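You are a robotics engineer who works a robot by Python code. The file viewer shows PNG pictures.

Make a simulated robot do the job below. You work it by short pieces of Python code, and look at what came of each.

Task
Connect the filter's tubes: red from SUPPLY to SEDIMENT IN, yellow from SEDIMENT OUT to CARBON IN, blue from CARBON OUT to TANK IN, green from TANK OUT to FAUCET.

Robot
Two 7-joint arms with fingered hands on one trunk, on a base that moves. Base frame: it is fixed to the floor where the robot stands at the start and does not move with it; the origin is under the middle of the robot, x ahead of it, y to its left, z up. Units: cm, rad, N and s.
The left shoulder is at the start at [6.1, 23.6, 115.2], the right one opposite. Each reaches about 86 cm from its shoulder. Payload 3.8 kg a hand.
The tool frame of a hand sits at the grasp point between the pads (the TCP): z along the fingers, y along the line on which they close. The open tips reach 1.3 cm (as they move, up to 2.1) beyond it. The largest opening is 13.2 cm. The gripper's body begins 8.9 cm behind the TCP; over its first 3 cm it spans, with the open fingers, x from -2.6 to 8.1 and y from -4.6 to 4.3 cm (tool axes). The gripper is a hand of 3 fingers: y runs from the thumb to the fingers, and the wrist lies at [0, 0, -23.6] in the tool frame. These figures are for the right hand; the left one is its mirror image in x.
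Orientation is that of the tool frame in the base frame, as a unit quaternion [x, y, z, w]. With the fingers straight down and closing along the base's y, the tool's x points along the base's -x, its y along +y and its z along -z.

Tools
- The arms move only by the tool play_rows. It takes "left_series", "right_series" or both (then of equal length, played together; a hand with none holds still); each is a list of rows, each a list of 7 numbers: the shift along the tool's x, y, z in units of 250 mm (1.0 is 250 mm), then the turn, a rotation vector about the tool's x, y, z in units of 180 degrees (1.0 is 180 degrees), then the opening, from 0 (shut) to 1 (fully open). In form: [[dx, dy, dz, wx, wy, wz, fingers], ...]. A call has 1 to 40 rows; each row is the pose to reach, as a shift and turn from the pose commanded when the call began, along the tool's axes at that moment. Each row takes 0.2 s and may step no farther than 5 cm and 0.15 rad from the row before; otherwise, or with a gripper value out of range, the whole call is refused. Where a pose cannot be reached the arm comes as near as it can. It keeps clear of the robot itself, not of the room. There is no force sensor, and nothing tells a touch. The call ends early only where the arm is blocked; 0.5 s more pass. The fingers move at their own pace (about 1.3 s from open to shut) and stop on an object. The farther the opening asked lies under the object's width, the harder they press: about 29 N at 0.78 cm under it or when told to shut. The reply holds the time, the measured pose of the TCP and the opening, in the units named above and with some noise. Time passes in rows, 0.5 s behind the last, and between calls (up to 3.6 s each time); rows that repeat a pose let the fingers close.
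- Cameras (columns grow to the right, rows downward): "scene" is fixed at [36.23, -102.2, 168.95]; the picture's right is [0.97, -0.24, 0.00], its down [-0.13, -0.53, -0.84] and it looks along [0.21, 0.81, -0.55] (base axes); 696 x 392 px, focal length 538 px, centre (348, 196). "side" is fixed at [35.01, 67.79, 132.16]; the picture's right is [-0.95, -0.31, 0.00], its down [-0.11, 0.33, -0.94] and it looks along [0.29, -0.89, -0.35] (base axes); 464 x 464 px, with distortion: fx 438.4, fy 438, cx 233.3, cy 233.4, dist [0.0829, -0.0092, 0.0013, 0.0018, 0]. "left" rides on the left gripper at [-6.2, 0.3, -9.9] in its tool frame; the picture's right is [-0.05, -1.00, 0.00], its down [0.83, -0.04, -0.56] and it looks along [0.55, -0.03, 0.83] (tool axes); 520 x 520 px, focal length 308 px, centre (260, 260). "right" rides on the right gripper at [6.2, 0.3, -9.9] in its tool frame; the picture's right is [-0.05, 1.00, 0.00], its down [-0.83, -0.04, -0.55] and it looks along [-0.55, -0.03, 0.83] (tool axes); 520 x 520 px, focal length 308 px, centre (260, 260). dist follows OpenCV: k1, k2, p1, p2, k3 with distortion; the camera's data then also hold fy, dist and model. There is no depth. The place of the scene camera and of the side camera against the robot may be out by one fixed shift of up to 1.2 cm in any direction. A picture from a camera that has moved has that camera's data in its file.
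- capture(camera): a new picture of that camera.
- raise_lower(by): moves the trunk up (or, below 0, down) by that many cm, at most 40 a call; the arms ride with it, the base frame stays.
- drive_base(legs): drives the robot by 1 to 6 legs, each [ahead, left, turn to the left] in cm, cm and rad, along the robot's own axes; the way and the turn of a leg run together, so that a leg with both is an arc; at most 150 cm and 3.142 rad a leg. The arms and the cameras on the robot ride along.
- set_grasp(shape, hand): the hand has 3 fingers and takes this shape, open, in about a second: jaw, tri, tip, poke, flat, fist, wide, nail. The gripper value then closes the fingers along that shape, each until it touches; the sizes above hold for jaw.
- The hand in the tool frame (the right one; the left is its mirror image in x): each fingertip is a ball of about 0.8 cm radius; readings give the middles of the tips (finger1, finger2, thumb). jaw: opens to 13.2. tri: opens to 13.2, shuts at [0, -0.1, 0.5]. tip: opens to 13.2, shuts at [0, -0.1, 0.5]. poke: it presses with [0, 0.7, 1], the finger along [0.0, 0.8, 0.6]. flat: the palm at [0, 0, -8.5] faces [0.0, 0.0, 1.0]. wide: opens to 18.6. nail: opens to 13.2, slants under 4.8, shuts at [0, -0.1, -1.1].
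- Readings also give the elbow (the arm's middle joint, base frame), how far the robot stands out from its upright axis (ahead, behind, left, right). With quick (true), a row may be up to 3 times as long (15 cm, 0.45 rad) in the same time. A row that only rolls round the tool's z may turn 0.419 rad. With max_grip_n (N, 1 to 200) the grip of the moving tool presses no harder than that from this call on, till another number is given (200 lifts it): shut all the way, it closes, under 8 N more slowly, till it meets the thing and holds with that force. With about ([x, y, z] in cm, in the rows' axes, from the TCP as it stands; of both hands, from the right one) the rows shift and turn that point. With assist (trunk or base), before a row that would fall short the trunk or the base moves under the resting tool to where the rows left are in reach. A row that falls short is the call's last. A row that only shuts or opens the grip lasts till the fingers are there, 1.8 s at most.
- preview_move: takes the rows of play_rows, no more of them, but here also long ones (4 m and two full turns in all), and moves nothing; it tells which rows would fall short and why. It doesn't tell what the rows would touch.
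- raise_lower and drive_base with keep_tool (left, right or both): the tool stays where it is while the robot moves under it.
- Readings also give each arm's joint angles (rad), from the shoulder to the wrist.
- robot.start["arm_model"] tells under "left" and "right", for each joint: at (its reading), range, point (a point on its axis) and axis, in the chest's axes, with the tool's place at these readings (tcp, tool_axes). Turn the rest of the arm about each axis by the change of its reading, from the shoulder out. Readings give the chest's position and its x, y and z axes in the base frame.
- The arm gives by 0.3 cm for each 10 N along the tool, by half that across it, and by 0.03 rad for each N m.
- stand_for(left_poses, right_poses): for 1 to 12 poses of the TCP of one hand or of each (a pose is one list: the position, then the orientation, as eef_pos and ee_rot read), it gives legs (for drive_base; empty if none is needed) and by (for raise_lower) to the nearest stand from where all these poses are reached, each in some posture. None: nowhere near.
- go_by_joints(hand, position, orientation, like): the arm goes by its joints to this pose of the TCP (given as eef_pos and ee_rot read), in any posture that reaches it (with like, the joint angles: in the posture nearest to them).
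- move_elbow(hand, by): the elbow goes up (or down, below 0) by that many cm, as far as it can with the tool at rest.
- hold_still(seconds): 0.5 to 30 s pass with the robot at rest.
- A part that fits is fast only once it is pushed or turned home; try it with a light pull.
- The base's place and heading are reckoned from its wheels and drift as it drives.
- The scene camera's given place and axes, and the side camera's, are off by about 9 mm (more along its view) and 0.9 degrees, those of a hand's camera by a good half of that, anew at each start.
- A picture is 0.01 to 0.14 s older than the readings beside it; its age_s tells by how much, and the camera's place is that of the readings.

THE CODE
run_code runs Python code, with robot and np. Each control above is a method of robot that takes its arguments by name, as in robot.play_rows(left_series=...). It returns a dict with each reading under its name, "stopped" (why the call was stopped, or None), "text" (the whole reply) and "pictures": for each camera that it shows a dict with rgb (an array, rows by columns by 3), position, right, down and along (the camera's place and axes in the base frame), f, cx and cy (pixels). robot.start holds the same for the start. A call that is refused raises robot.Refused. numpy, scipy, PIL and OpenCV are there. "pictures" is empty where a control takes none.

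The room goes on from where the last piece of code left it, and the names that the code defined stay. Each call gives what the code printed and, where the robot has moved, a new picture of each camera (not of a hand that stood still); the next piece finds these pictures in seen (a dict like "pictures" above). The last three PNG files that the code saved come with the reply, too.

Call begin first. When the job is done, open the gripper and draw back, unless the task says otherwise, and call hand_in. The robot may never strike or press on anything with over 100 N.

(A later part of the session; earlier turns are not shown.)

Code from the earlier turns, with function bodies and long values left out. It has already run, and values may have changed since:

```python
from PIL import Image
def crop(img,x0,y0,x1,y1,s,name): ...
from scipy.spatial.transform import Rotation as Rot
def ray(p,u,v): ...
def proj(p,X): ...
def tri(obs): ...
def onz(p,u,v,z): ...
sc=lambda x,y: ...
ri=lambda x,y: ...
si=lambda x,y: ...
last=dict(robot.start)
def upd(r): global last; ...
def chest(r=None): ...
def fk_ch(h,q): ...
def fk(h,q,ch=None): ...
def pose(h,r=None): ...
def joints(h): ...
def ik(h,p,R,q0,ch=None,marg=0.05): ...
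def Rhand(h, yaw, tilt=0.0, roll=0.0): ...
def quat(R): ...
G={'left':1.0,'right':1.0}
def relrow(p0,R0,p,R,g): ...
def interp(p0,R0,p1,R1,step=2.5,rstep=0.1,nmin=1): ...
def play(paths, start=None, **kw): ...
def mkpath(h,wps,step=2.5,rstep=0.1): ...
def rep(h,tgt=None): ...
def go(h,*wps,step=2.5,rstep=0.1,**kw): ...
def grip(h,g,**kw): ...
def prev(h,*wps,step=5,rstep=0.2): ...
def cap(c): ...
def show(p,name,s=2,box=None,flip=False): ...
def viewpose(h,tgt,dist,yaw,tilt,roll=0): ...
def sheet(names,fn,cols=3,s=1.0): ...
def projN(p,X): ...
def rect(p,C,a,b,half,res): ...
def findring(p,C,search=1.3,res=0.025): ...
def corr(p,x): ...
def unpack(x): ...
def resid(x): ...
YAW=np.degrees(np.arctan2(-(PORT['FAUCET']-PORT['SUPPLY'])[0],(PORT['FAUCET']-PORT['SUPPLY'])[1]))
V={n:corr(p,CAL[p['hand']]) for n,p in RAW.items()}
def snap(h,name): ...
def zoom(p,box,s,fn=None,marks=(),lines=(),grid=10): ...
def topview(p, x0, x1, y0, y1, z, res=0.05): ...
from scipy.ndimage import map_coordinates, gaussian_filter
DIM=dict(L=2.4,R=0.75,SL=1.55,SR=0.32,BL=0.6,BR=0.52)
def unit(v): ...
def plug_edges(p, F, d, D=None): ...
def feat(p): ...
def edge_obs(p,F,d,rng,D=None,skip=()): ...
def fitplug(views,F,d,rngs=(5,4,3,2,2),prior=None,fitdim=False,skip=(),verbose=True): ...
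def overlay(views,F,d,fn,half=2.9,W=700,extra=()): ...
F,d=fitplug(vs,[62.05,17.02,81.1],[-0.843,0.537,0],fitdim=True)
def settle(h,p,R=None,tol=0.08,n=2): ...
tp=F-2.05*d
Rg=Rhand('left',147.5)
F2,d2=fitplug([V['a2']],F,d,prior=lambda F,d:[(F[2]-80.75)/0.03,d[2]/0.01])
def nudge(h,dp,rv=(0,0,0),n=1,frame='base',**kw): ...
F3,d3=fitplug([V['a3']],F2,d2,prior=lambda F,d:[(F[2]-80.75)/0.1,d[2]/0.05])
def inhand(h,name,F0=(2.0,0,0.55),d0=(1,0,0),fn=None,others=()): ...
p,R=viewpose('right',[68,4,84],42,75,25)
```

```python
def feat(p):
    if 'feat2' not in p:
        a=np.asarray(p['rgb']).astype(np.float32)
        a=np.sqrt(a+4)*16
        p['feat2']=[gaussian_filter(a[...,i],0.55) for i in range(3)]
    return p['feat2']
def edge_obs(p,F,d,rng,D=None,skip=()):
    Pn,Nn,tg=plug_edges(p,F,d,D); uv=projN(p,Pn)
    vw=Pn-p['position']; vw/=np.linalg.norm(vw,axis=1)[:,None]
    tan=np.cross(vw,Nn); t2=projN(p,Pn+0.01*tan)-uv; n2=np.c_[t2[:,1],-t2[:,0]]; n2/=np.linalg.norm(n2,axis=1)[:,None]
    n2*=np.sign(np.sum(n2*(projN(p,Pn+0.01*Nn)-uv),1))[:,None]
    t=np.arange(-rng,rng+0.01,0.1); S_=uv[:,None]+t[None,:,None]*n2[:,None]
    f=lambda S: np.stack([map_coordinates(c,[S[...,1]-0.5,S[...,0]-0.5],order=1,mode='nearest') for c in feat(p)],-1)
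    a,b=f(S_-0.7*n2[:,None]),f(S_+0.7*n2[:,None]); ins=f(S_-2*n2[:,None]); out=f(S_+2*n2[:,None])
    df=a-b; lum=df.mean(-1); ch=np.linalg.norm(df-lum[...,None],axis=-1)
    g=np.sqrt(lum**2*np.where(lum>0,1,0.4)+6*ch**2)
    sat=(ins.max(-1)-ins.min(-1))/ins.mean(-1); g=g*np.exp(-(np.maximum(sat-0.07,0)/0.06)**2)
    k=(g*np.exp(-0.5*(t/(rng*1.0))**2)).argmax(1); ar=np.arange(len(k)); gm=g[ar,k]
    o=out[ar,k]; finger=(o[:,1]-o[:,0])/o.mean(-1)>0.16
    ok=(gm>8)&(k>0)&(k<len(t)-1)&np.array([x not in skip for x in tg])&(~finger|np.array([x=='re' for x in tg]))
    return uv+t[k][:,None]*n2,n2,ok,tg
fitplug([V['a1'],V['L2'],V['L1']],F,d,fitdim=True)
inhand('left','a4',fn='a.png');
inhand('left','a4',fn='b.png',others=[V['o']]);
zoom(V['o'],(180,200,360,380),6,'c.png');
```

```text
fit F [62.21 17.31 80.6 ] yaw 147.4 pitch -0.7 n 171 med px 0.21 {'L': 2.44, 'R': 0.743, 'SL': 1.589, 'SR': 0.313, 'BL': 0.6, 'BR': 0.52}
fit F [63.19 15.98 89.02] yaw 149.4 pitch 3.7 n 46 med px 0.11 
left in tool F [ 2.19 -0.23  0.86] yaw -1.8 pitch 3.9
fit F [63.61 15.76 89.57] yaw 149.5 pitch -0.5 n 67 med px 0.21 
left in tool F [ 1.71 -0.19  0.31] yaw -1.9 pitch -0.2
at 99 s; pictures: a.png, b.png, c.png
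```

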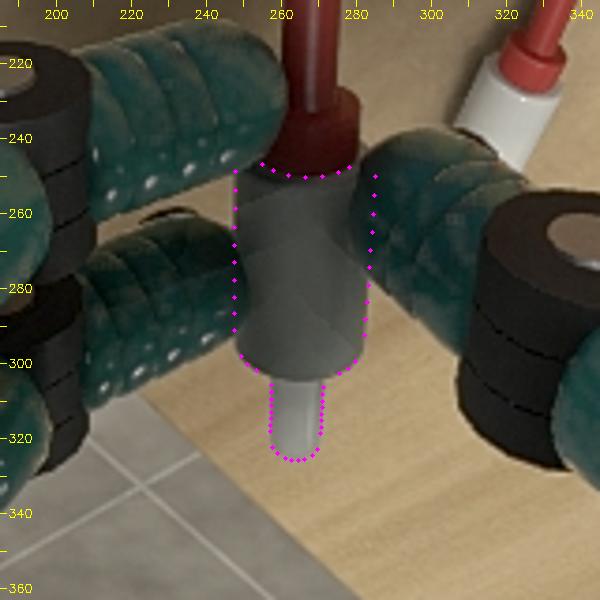

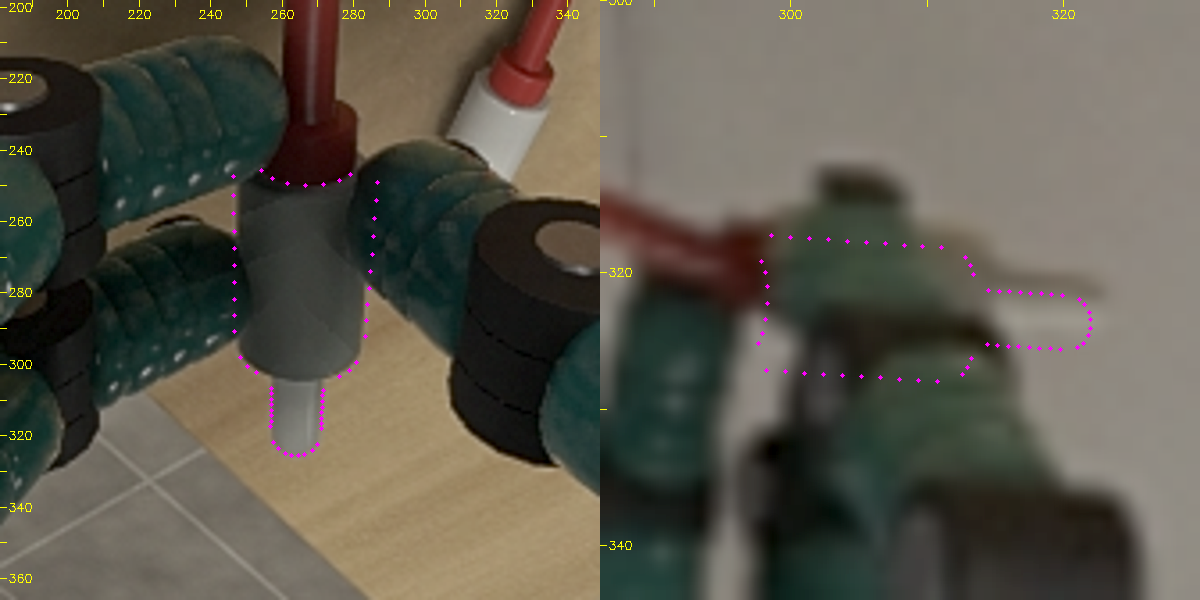

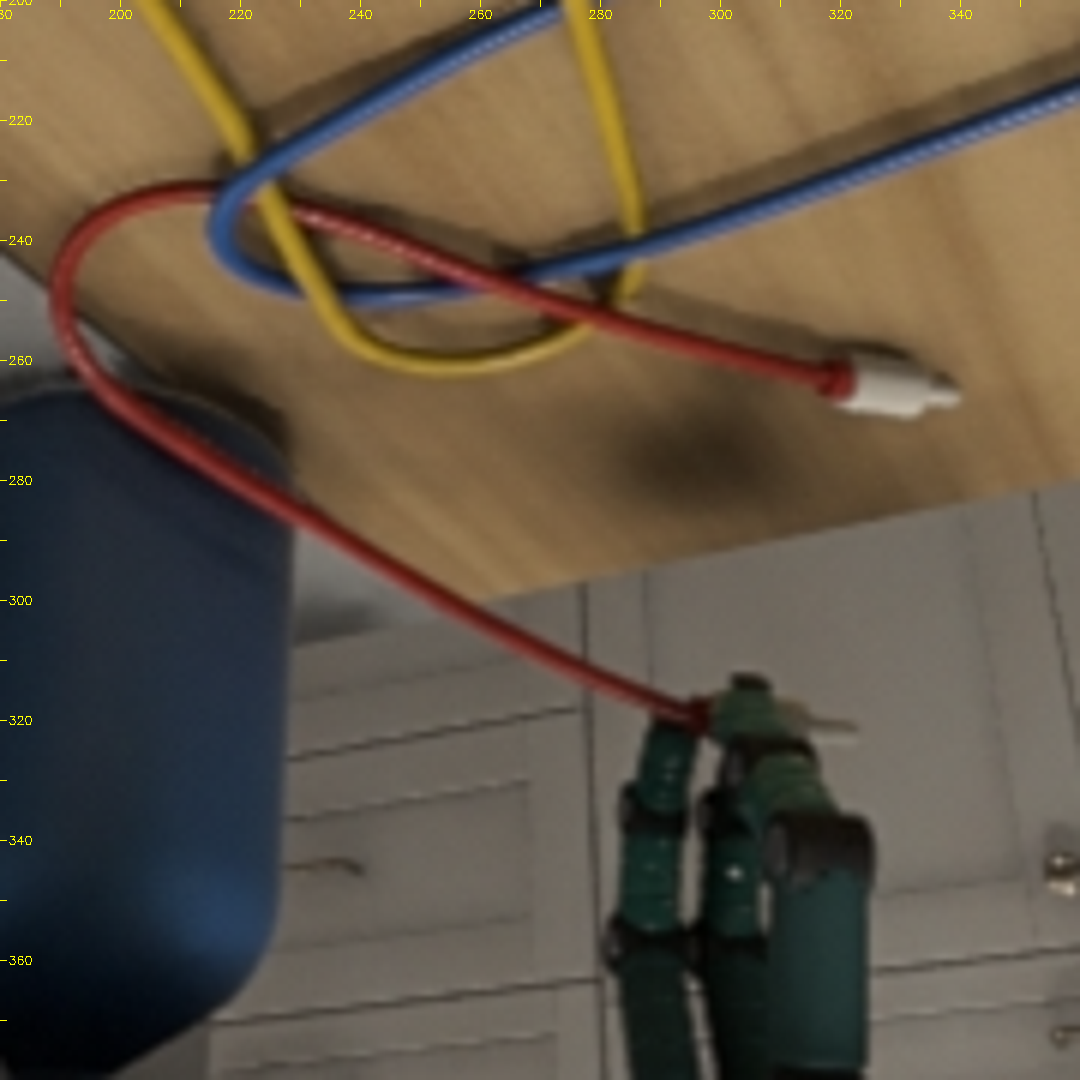

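```python
p,R=viewpose('right',[66,0,87],46,80,30); print(p)
go('right',(p,R))
go('left',([65,11,96],Rhand('left',100)),step=1.0,rstep=0.07)
snap('right','o'); show(V['o'],'a.png',2)
go('left',([65,4,103],Rhand('left',60)),step=1.0,rstep=0.07)
snap('right','o'); show(V['o'],'b.png',2)
```

```text
[ 59.57 -30.25 101.87]
right p=[ 59.63 -30.22 101.78] gap=13.13 q=[ 2.26  1.95 -1.86  2.33  2.1  -1.02 -2.15] elb=[37.26, -63.61, 124.45] err=[ 0.06  0.03 -0.09] rerr=[-0.11  0.28 -0.09]
left p=[64.86 10.93 96.11] gap=0.96 q=[ 1.85  1.09 -1.35  1.84  1.74 -1.51  1.18] elb=[46.53, 34.38, 120.92] err=[-0.14 -0.07  0.11] rerr=[-0.59  0.19 -0.02]
left p=[ 64.72   3.87 103.19] gap=0.97 q=[ 1.98  0.93 -1.26  1.75  1.83 -1.65  0.61] elb=[49.55, 29.41, 123.79] err=[-0.28 -0.13  0.19] rerr=[ 0.16 -0.04 -0.16]
at 107 s; pictures: scene, right, left, side, a.png, b.png
```

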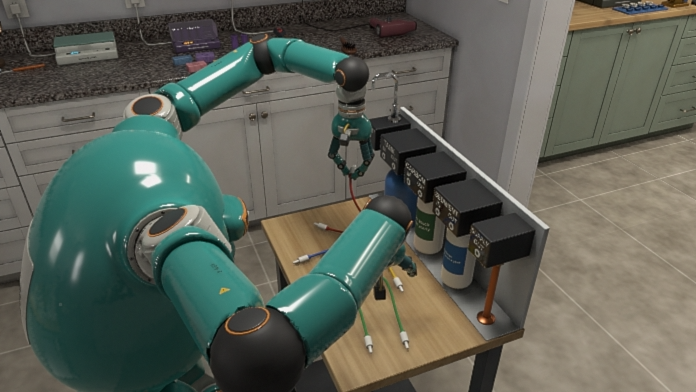

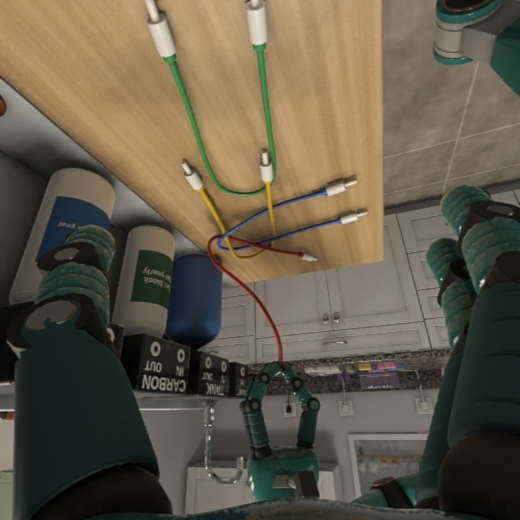

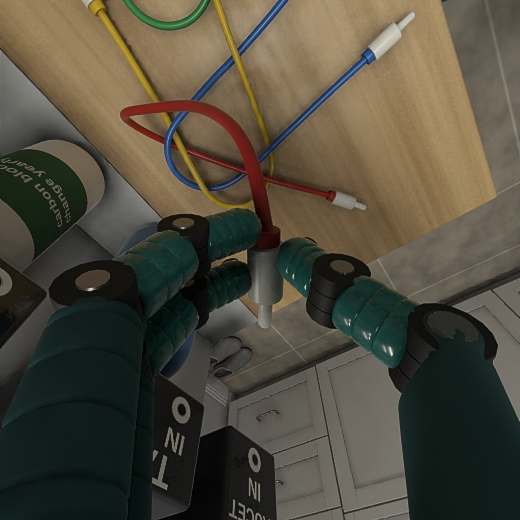

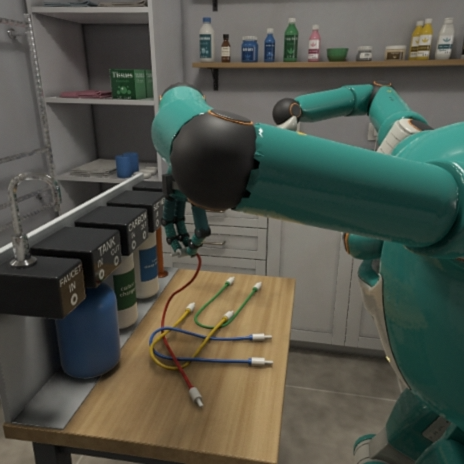

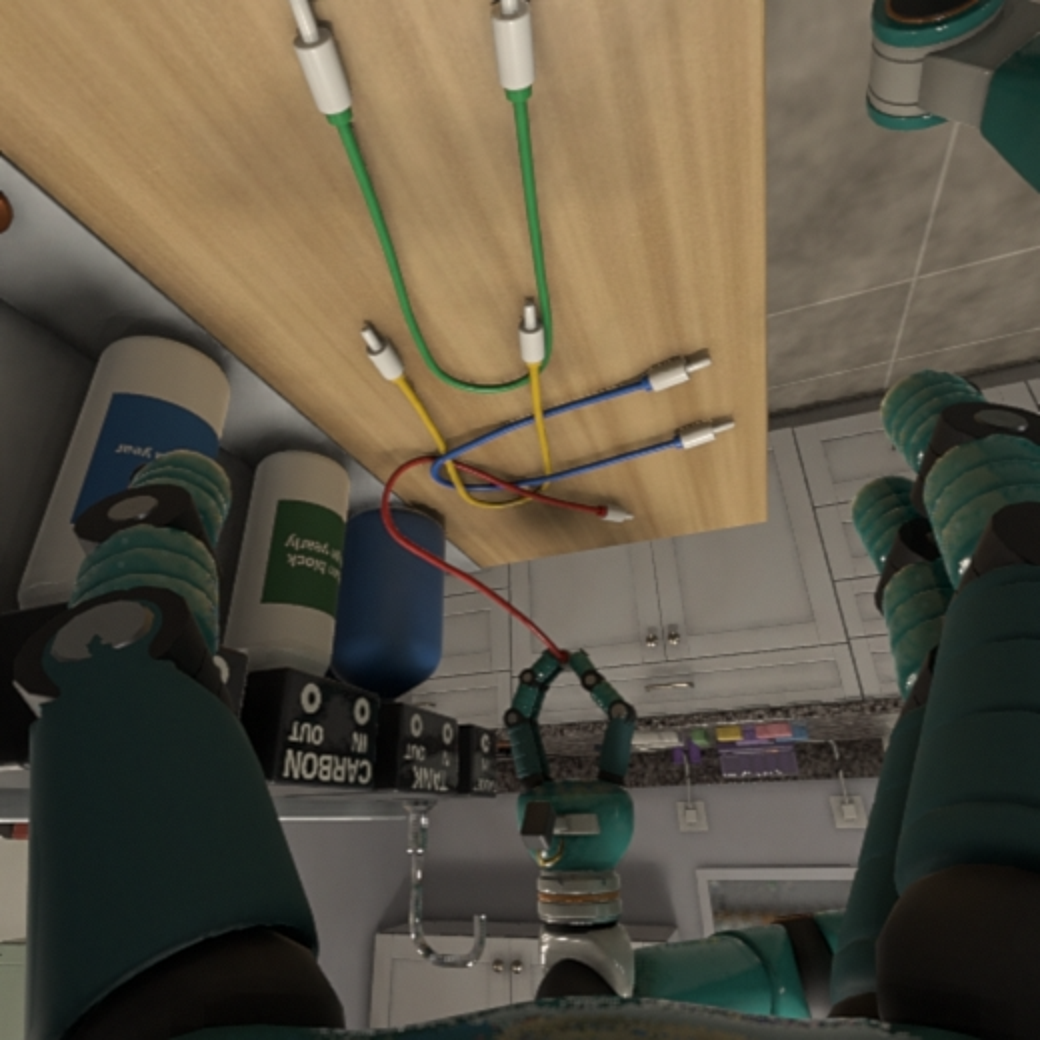

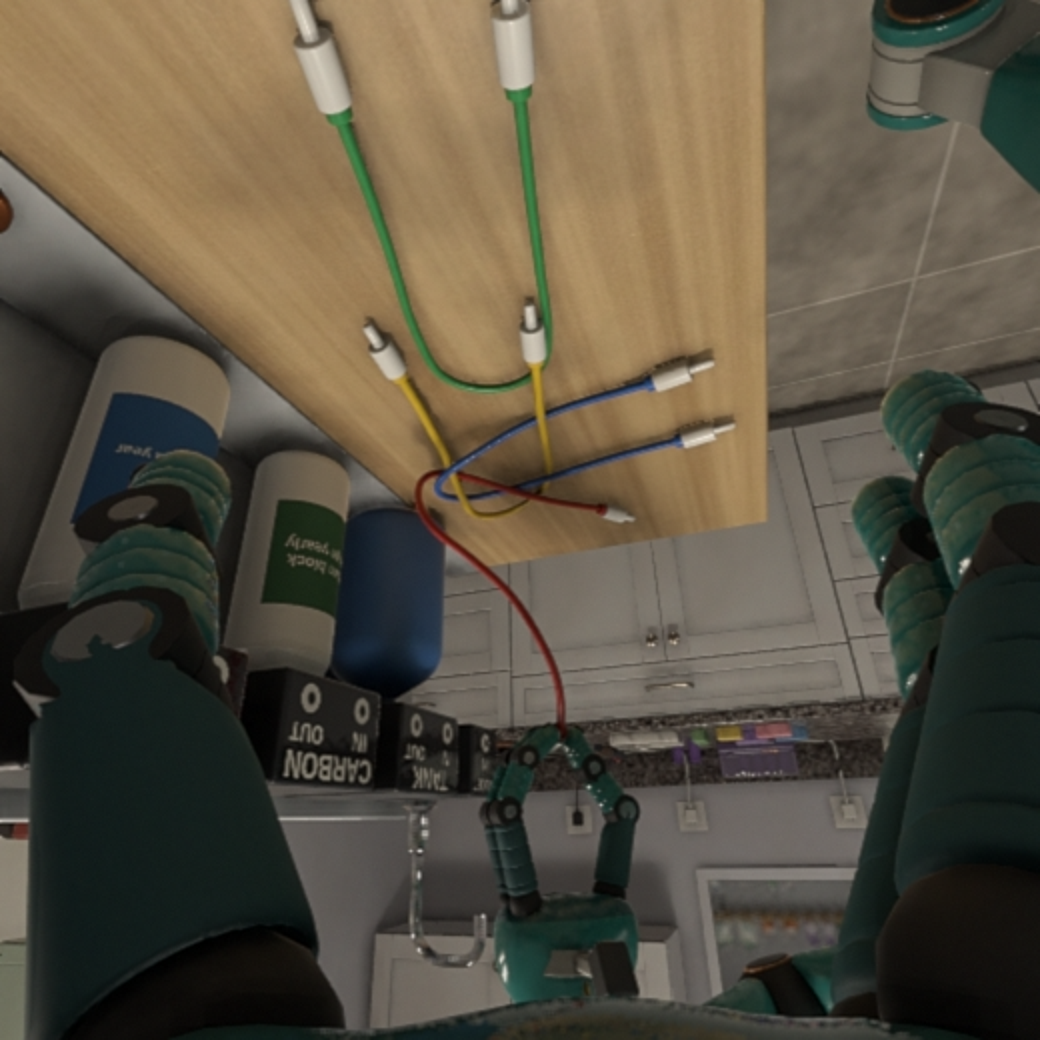

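```python
p,R=viewpose('right',[66,-6,88],46,65,25); print(p)
go('right',(p,R))
go('left',([67,-6,104],Rhand('left',30)),step=0.8,rstep=0.07)
snap('right','o'); show(V['o'],'a.png',2)
go('left',([69,-15,104],Rhand('left',YAW)),step=0.8,rstep=0.07)
snap('right','o'); show(V['o'],'b.png',2)
```

```text
[ 52.56 -32.27 105.5 ]
right p=[ 53.91 -31.85 104.87] gap=13.13 q=[ 2.92  2.2  -2.21  2.51  1.98 -1.36 -1.71] elb=[33.4, -64.85, 118.32] err=[ 1.35  0.42 -0.63] rerr=[1.04 0.39 3.43]
left p=[ 67.05  -6.22 103.97] gap=0.0 q=[ 2.06  0.62 -1.24  1.49  1.79 -1.69  0.15] elb=[53.47, 20.25, 123.52] err=[ 0.05 -0.22 -0.03] rerr=[ 0.28 -0.16  0.02]
left p=[ 69.01 -14.69 104.  ] gap=0.0 q=[ 2.12  0.34 -1.24  1.15  1.76 -1.71 -0.28] elb=[54.31, 10.92, 123.06] err=[0.01 0.31 0.  ] rerr=[-0.02  0.23 -0.04]
at 118 s; pictures: scene, right, left, side, a.png, b.png
```

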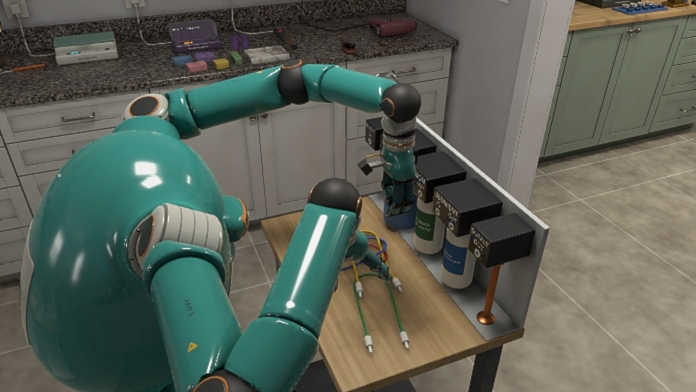

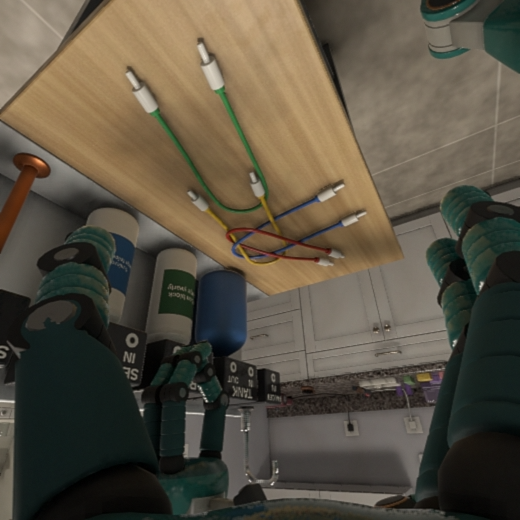

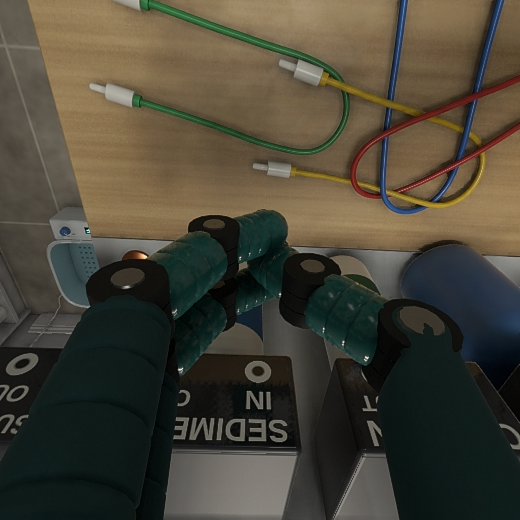

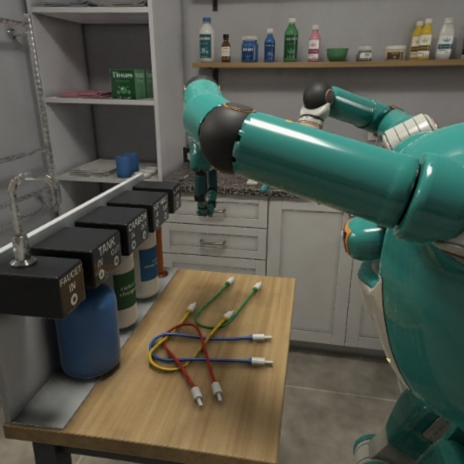

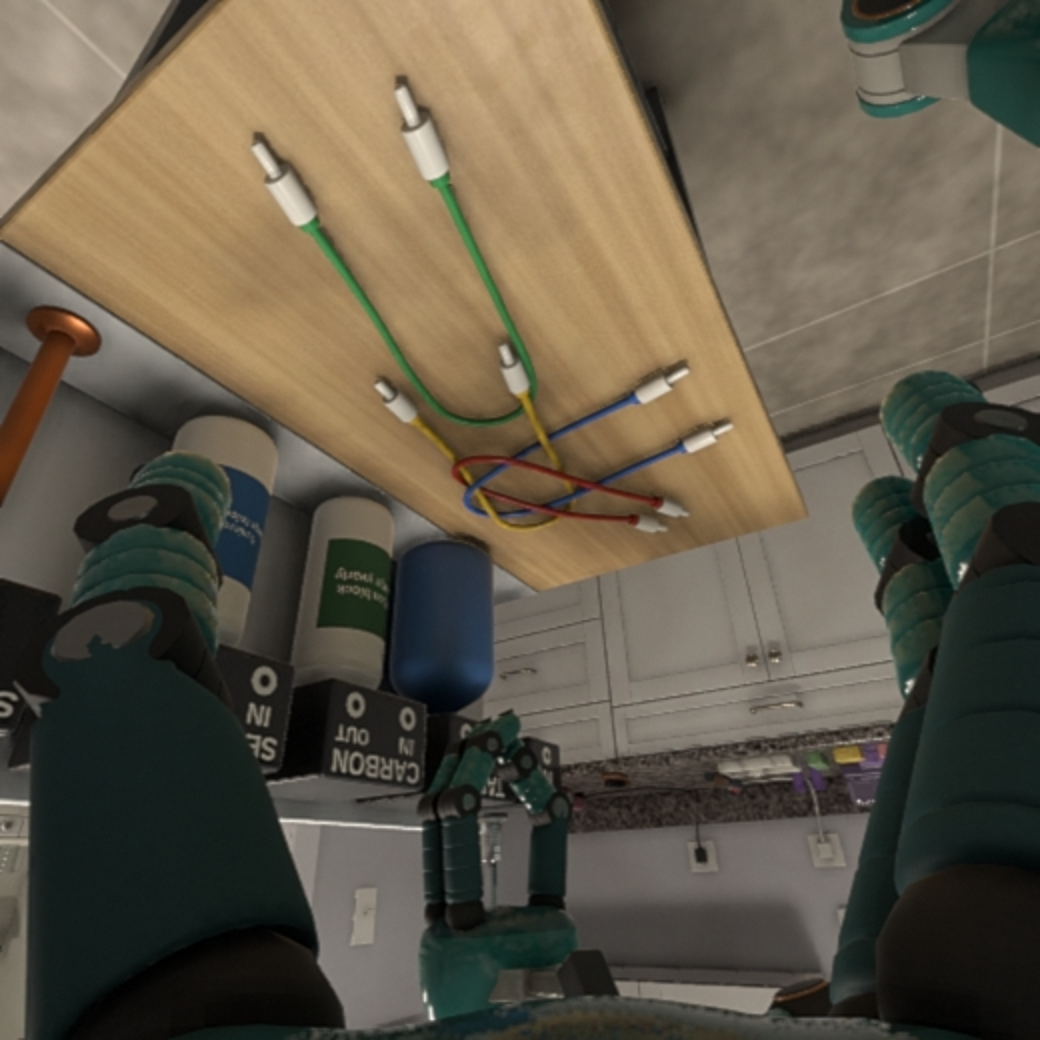

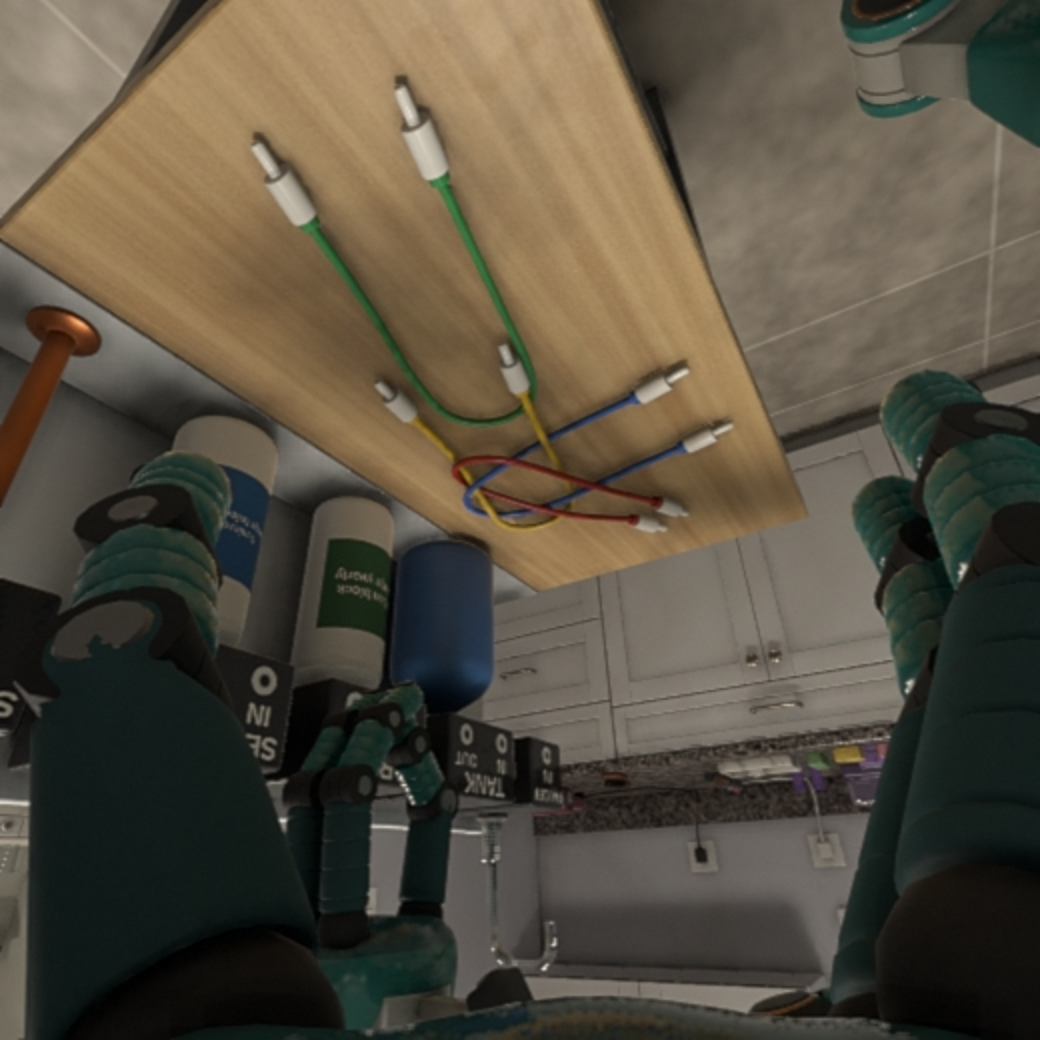

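```python
go('left',([60,-6,106],Rhand('left',170)),rstep=0.14)
grip('left',1.3/13.2)
p,R=viewpose('right',[60,-6,105.5],17,80,52); print(p)
go('right',([58,-28,106],Rhand('right',70,45)))
go('left',([60,-6,106],Rhand('left',80)),rstep=0.14)
p,R=viewpose('right',[60,-6,105.5],19,80,52); print(p)
go('right',(p,R))
v=snap('right','f1'); c=projN(v,pose('left')[0]).astype(int); print(last['left_fingertips'])
pl,Rl=pose('left')
zoom(v,(c[0]-90,c[1]-50,c[0]+90,c[1]+110),6,'a.png',marks=[projN(v,pl+Rl@np.array(t)) for t in last['left_fingertips']]+[projN(v,pl)])
upd(robot.set_grasp(shape='nail',hand='left')); grip('left',1.3/13.2)
v=snap('right','f2')
zoom(v,(c[0]-90,c[1]-50,c[0]+90,c[1]+110),6,'b.png',marks=[projN(v,pl+Rl@np.array(t)) for t in last['left_fingertips']]+[projN(v,pl)]);
```

```text
left p=[ 59.88  -6.02 105.99] gap=0.0 q=[ 2.26  0.76 -1.43  1.77  2.01 -1.5   2.74] elb=[50.28, 22.33, 130.38] err=[-0.12 -0.02 -0.01] rerr=[ 0.07 -0.47  0.02]
left gap 1.24 [[-1.26, 1.28, 0.5], [1.18, 1.37, 0.54], [-0.07, -1.56, 0.37]]
[ 58.87 -11.21 105.55]
right p=[ 58.13 -28.03 106.03] gap=13.13 q=[ 2.75  2.21 -2.27  2.45  2.01 -0.94 -1.96] elb=[31.98, -65.09, 119.07] err=[ 0.13 -0.03  0.03] rerr=[-0.34 -0.22  0.24]
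left p=[ 60.08  -6.12 106.  ] gap=1.23 q=[ 2.1   0.72 -1.25  1.76  1.9  -1.64  1.21] elb=[51.83, 22.59, 126.75] err=[ 0.08 -0.12  0.  ] rerr=[-0.16  0.01  0.18]
[ 58.46 -13.16 105.7 ]
right p=[ 58.28 -13.27 105.66] gap=13.13 q=[ 2.43  1.61 -2.09  2.46  2.01 -0.32 -1.82] elb=[45.17, -58.02, 129.89] err=[-0.18 -0.11 -0.04] rerr=[-0.04 -0.02 -0.13]
[[-1.26, 1.28, 0.5], [1.18, 1.37, 0.54], [-0.07, -1.56, 0.37]]
left gap 1.25 [[-1.23, 1.44, -1.1], [1.17, 1.35, -1.03], [-0.01, -1.57, -1.18]]
at 136 s; pictures: scene, right, left, side, a.png, b.png
```

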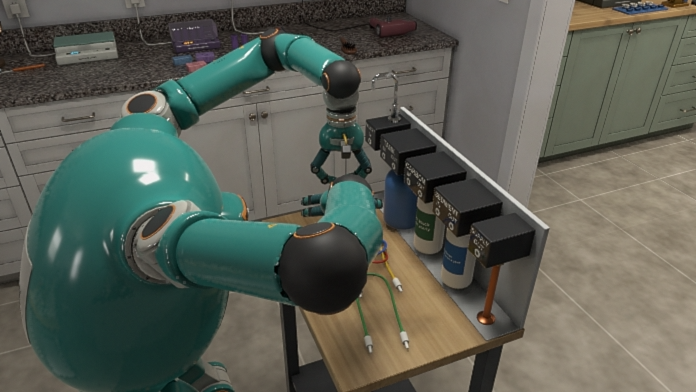

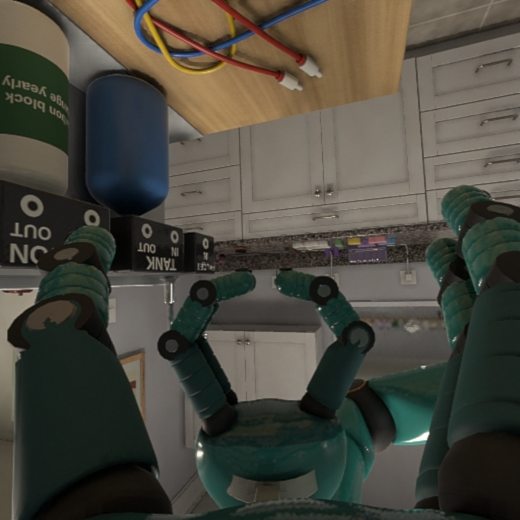

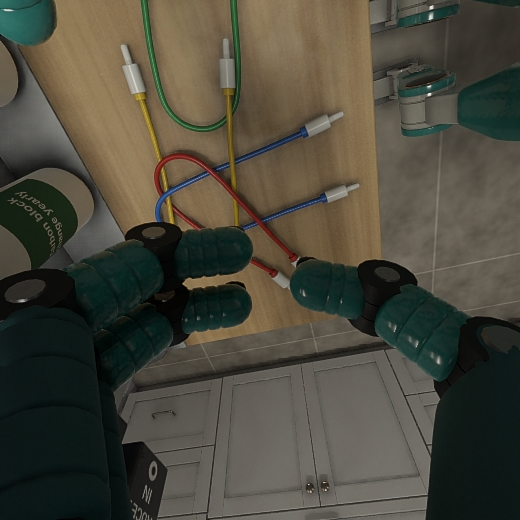

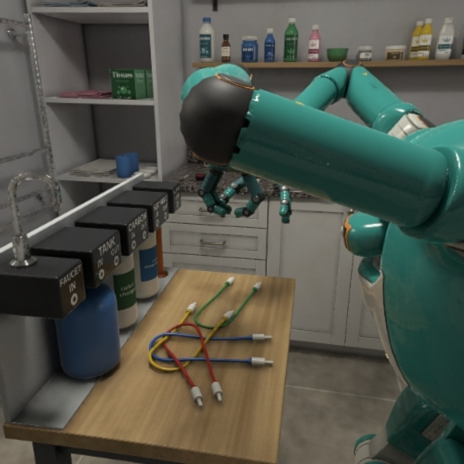

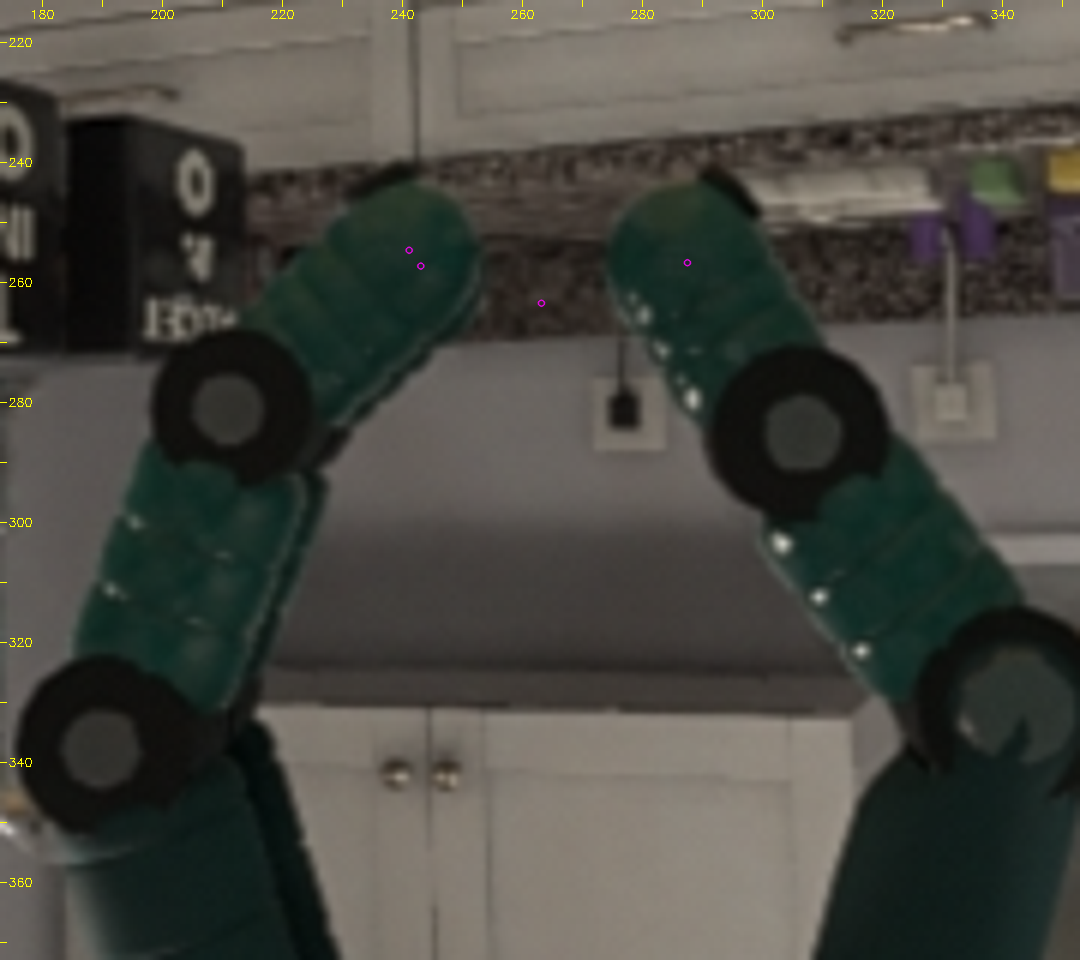

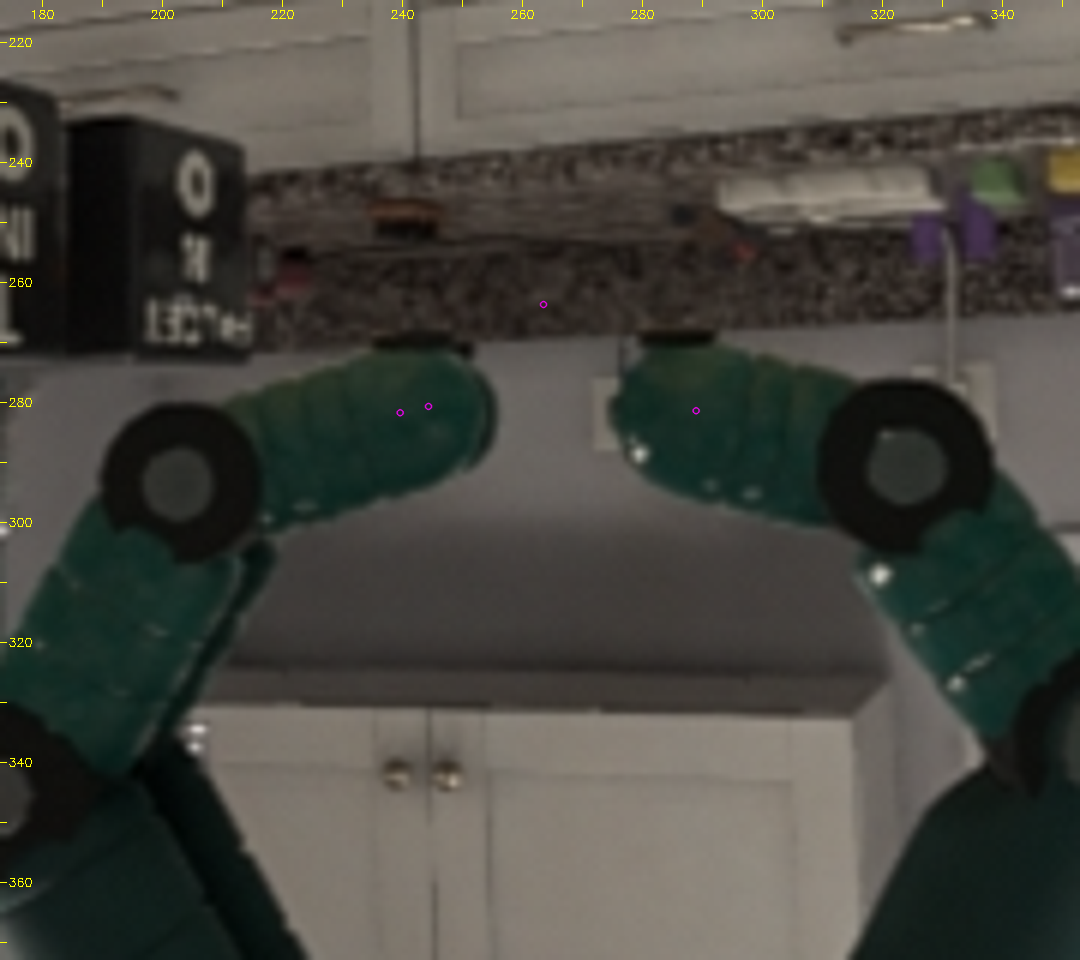

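```python
go('right',([62,-28,104],Rhand('right',60,20)))
grip('left',3.0/13.2)
go('left',([57,8,98],Rhand('left',125)))
v=snap('left','t1'); show(v,'a.png',2)
go('left',([58,10,91],Rhand('left',125)))
v=snap('left','t2'); show(v,'b.png',2)
```

```text
right p=[ 62.14 -27.84 104.05] gap=13.13 q=[ 2.56  1.72 -2.07  2.3   1.94 -1.07 -1.52] elb=[42.23, -59.72, 129.77] err=[0.14 0.16 0.05] rerr=[-0.1  -0.   -0.06]
left gap 2.81 [[-1.2, 2.25, -0.96], [1.18, 2.39, -1.08], [0.04, -2.37, -1.18]]
left p=[57.27  8.15 98.04] gap=2.82 q=[ 1.91  1.14 -1.37  2.12  1.79 -1.48  1.85] elb=[44.9, 35.38, 123.9] err=[0.27 0.15 0.04] rerr=[-0.05  0.15 -0.18]
left p=[57.69 10.08 90.97] gap=2.82 q=[ 1.79  1.15 -1.45  2.13  1.63 -1.37  1.83] elb=[44.66, 36.52, 120.22] err=[-0.31  0.08 -0.03] rerr=[ 0.15  0.05 -0.03]
at 142 s; pictures: scene, right, left, side, a.png, b.png
```

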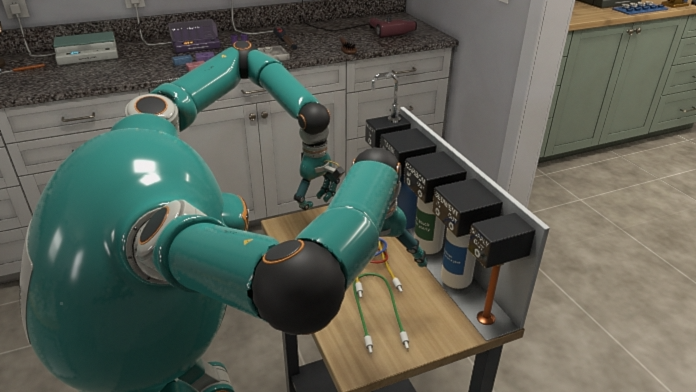

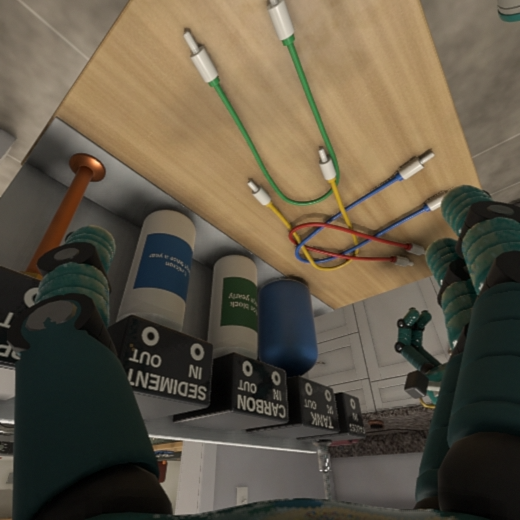

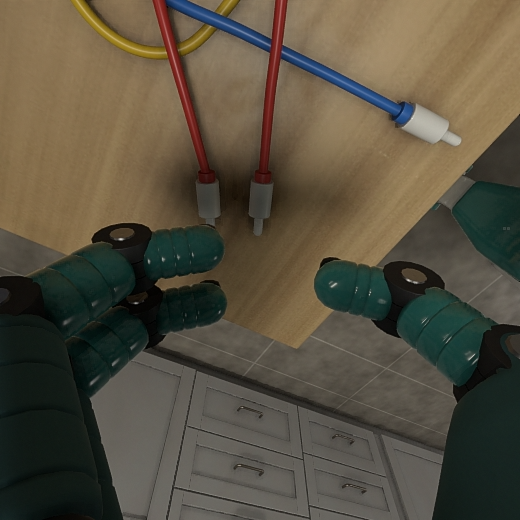

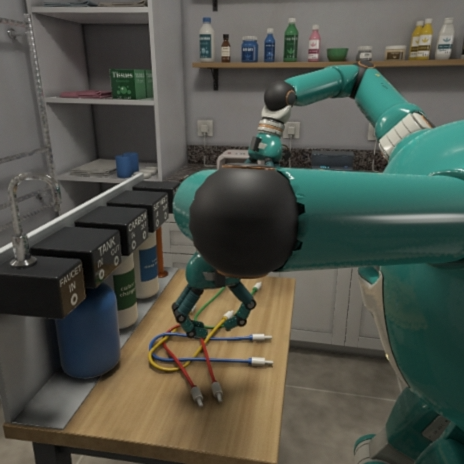

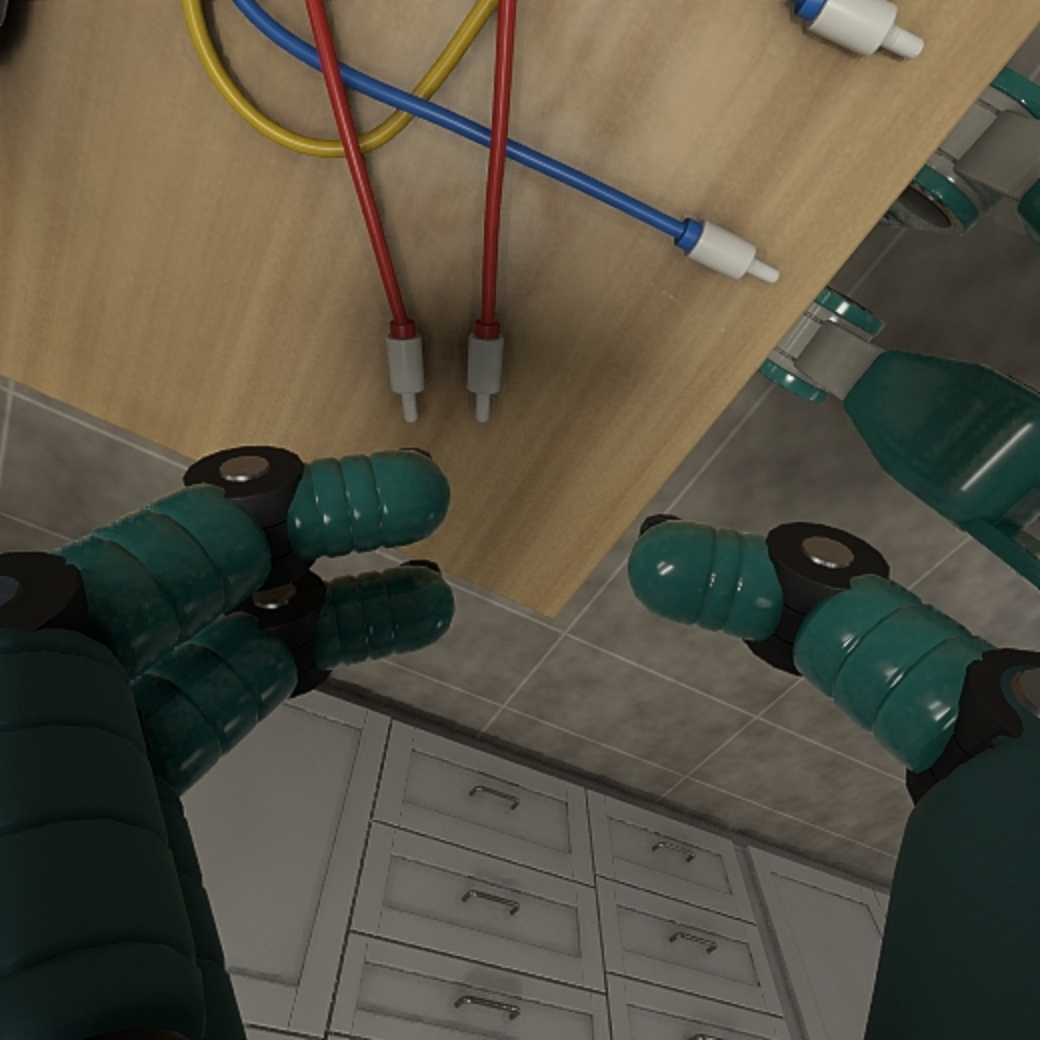

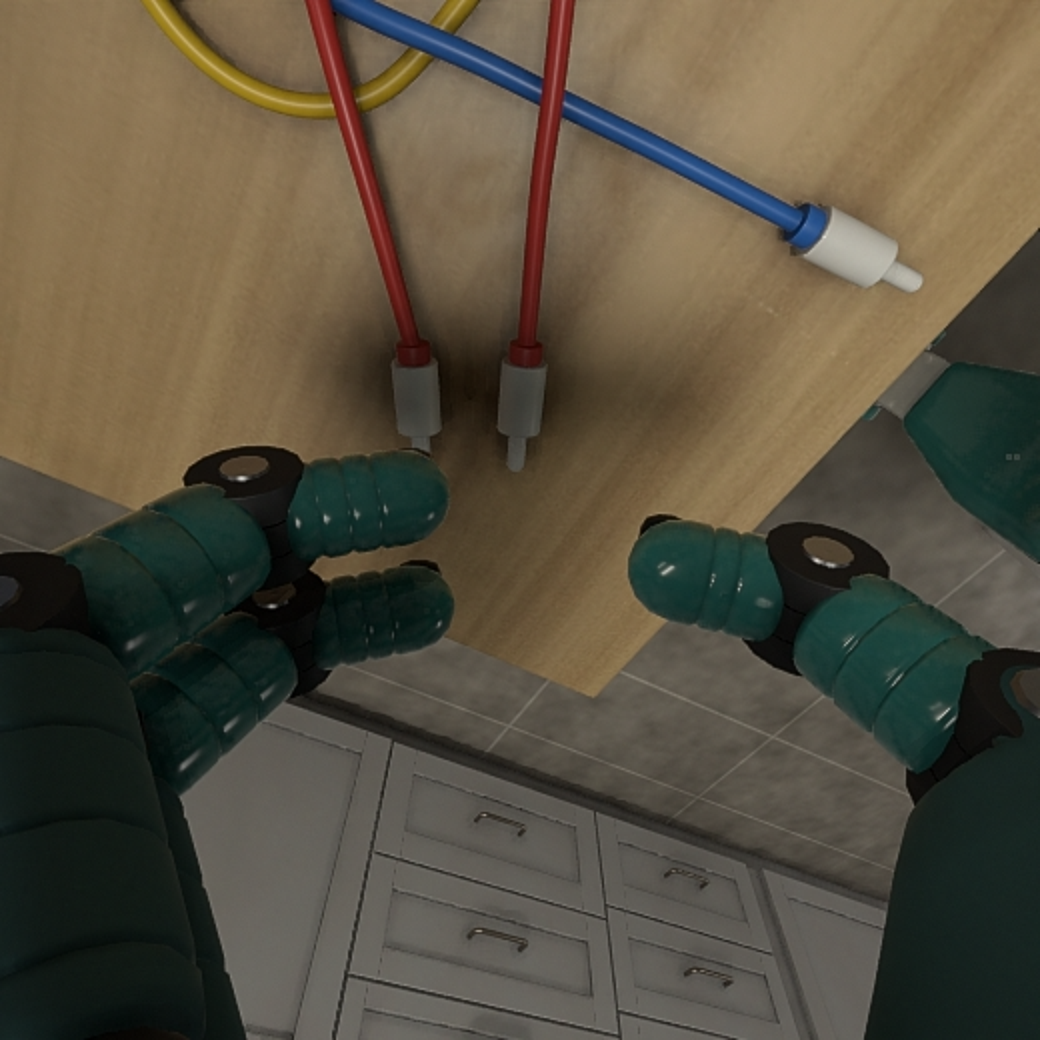

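```python
go('left',([60,12,100],Rhand('left',60)),rstep=0.14)
upd(robot.set_grasp(shape='jaw',hand='left')); G['left']=1.0
p,R=viewpose('left',[69,-2,81],24,-20,0); print(p)
go('left',(p,R),rstep=0.14)
v=snap('left','u1'); show(v,'a.png',2)
go('left',([58,14,102],Rhand('left',-45,10)),rstep=0.14)
p,R=viewpose('right',[69,-2,81],23,60,10); print(p)
go('right',(p,R))
v=snap('right','u2'); show(v,'b.png',2)
Image.fromarray(np.hstack([topview(V['u1'],55,82,-16,14,81,0.04),topview(V['u2'],55,82,-16,14,81,0.04)])).save('c.png')
```

```text
left p=[ 60.    11.92 100.25] gap=2.82 q=[ 1.9   1.22 -1.32  2.01  1.83 -1.54  0.56] elb=[43.64, 37.02, 123.97] err=[ 0.   -0.08  0.25] rerr=[-0.26 -0.02  0.41]
[62.17  0.04 91.04]
left p=[62.05  0.07 90.77] gap=13.17 q=[ 1.78  0.8  -1.37  1.86  1.6  -1.46 -0.62] elb=[51.19, 27.95, 117.59] err=[-0.12  0.03 -0.27] rerr=[ 0.11 -0.02 -0.28]
left p=[ 58.18  13.91 101.71] gap=13.17 q=[ 1.76  1.42 -1.15  2.17  1.81 -1.44 -1.32] elb=[37.51, 40.9, 122.82] err=[ 0.18 -0.09 -0.29] rerr=[-0.27  0.19  0.24]
[64.63 -8.79 88.93]
right p=[64.71 -8.78 88.87] gap=13.13 q=[ 2.23  0.8  -2.02  1.95  1.73 -0.78 -1.  ] elb=[58.71, -36.37, 129.3] err=[ 0.08  0.01 -0.06] rerr=[ 0.28 -0.17 -0.03]
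at 152 s; pictures: scene, right, left, side, a.png, b.png, c.png
```

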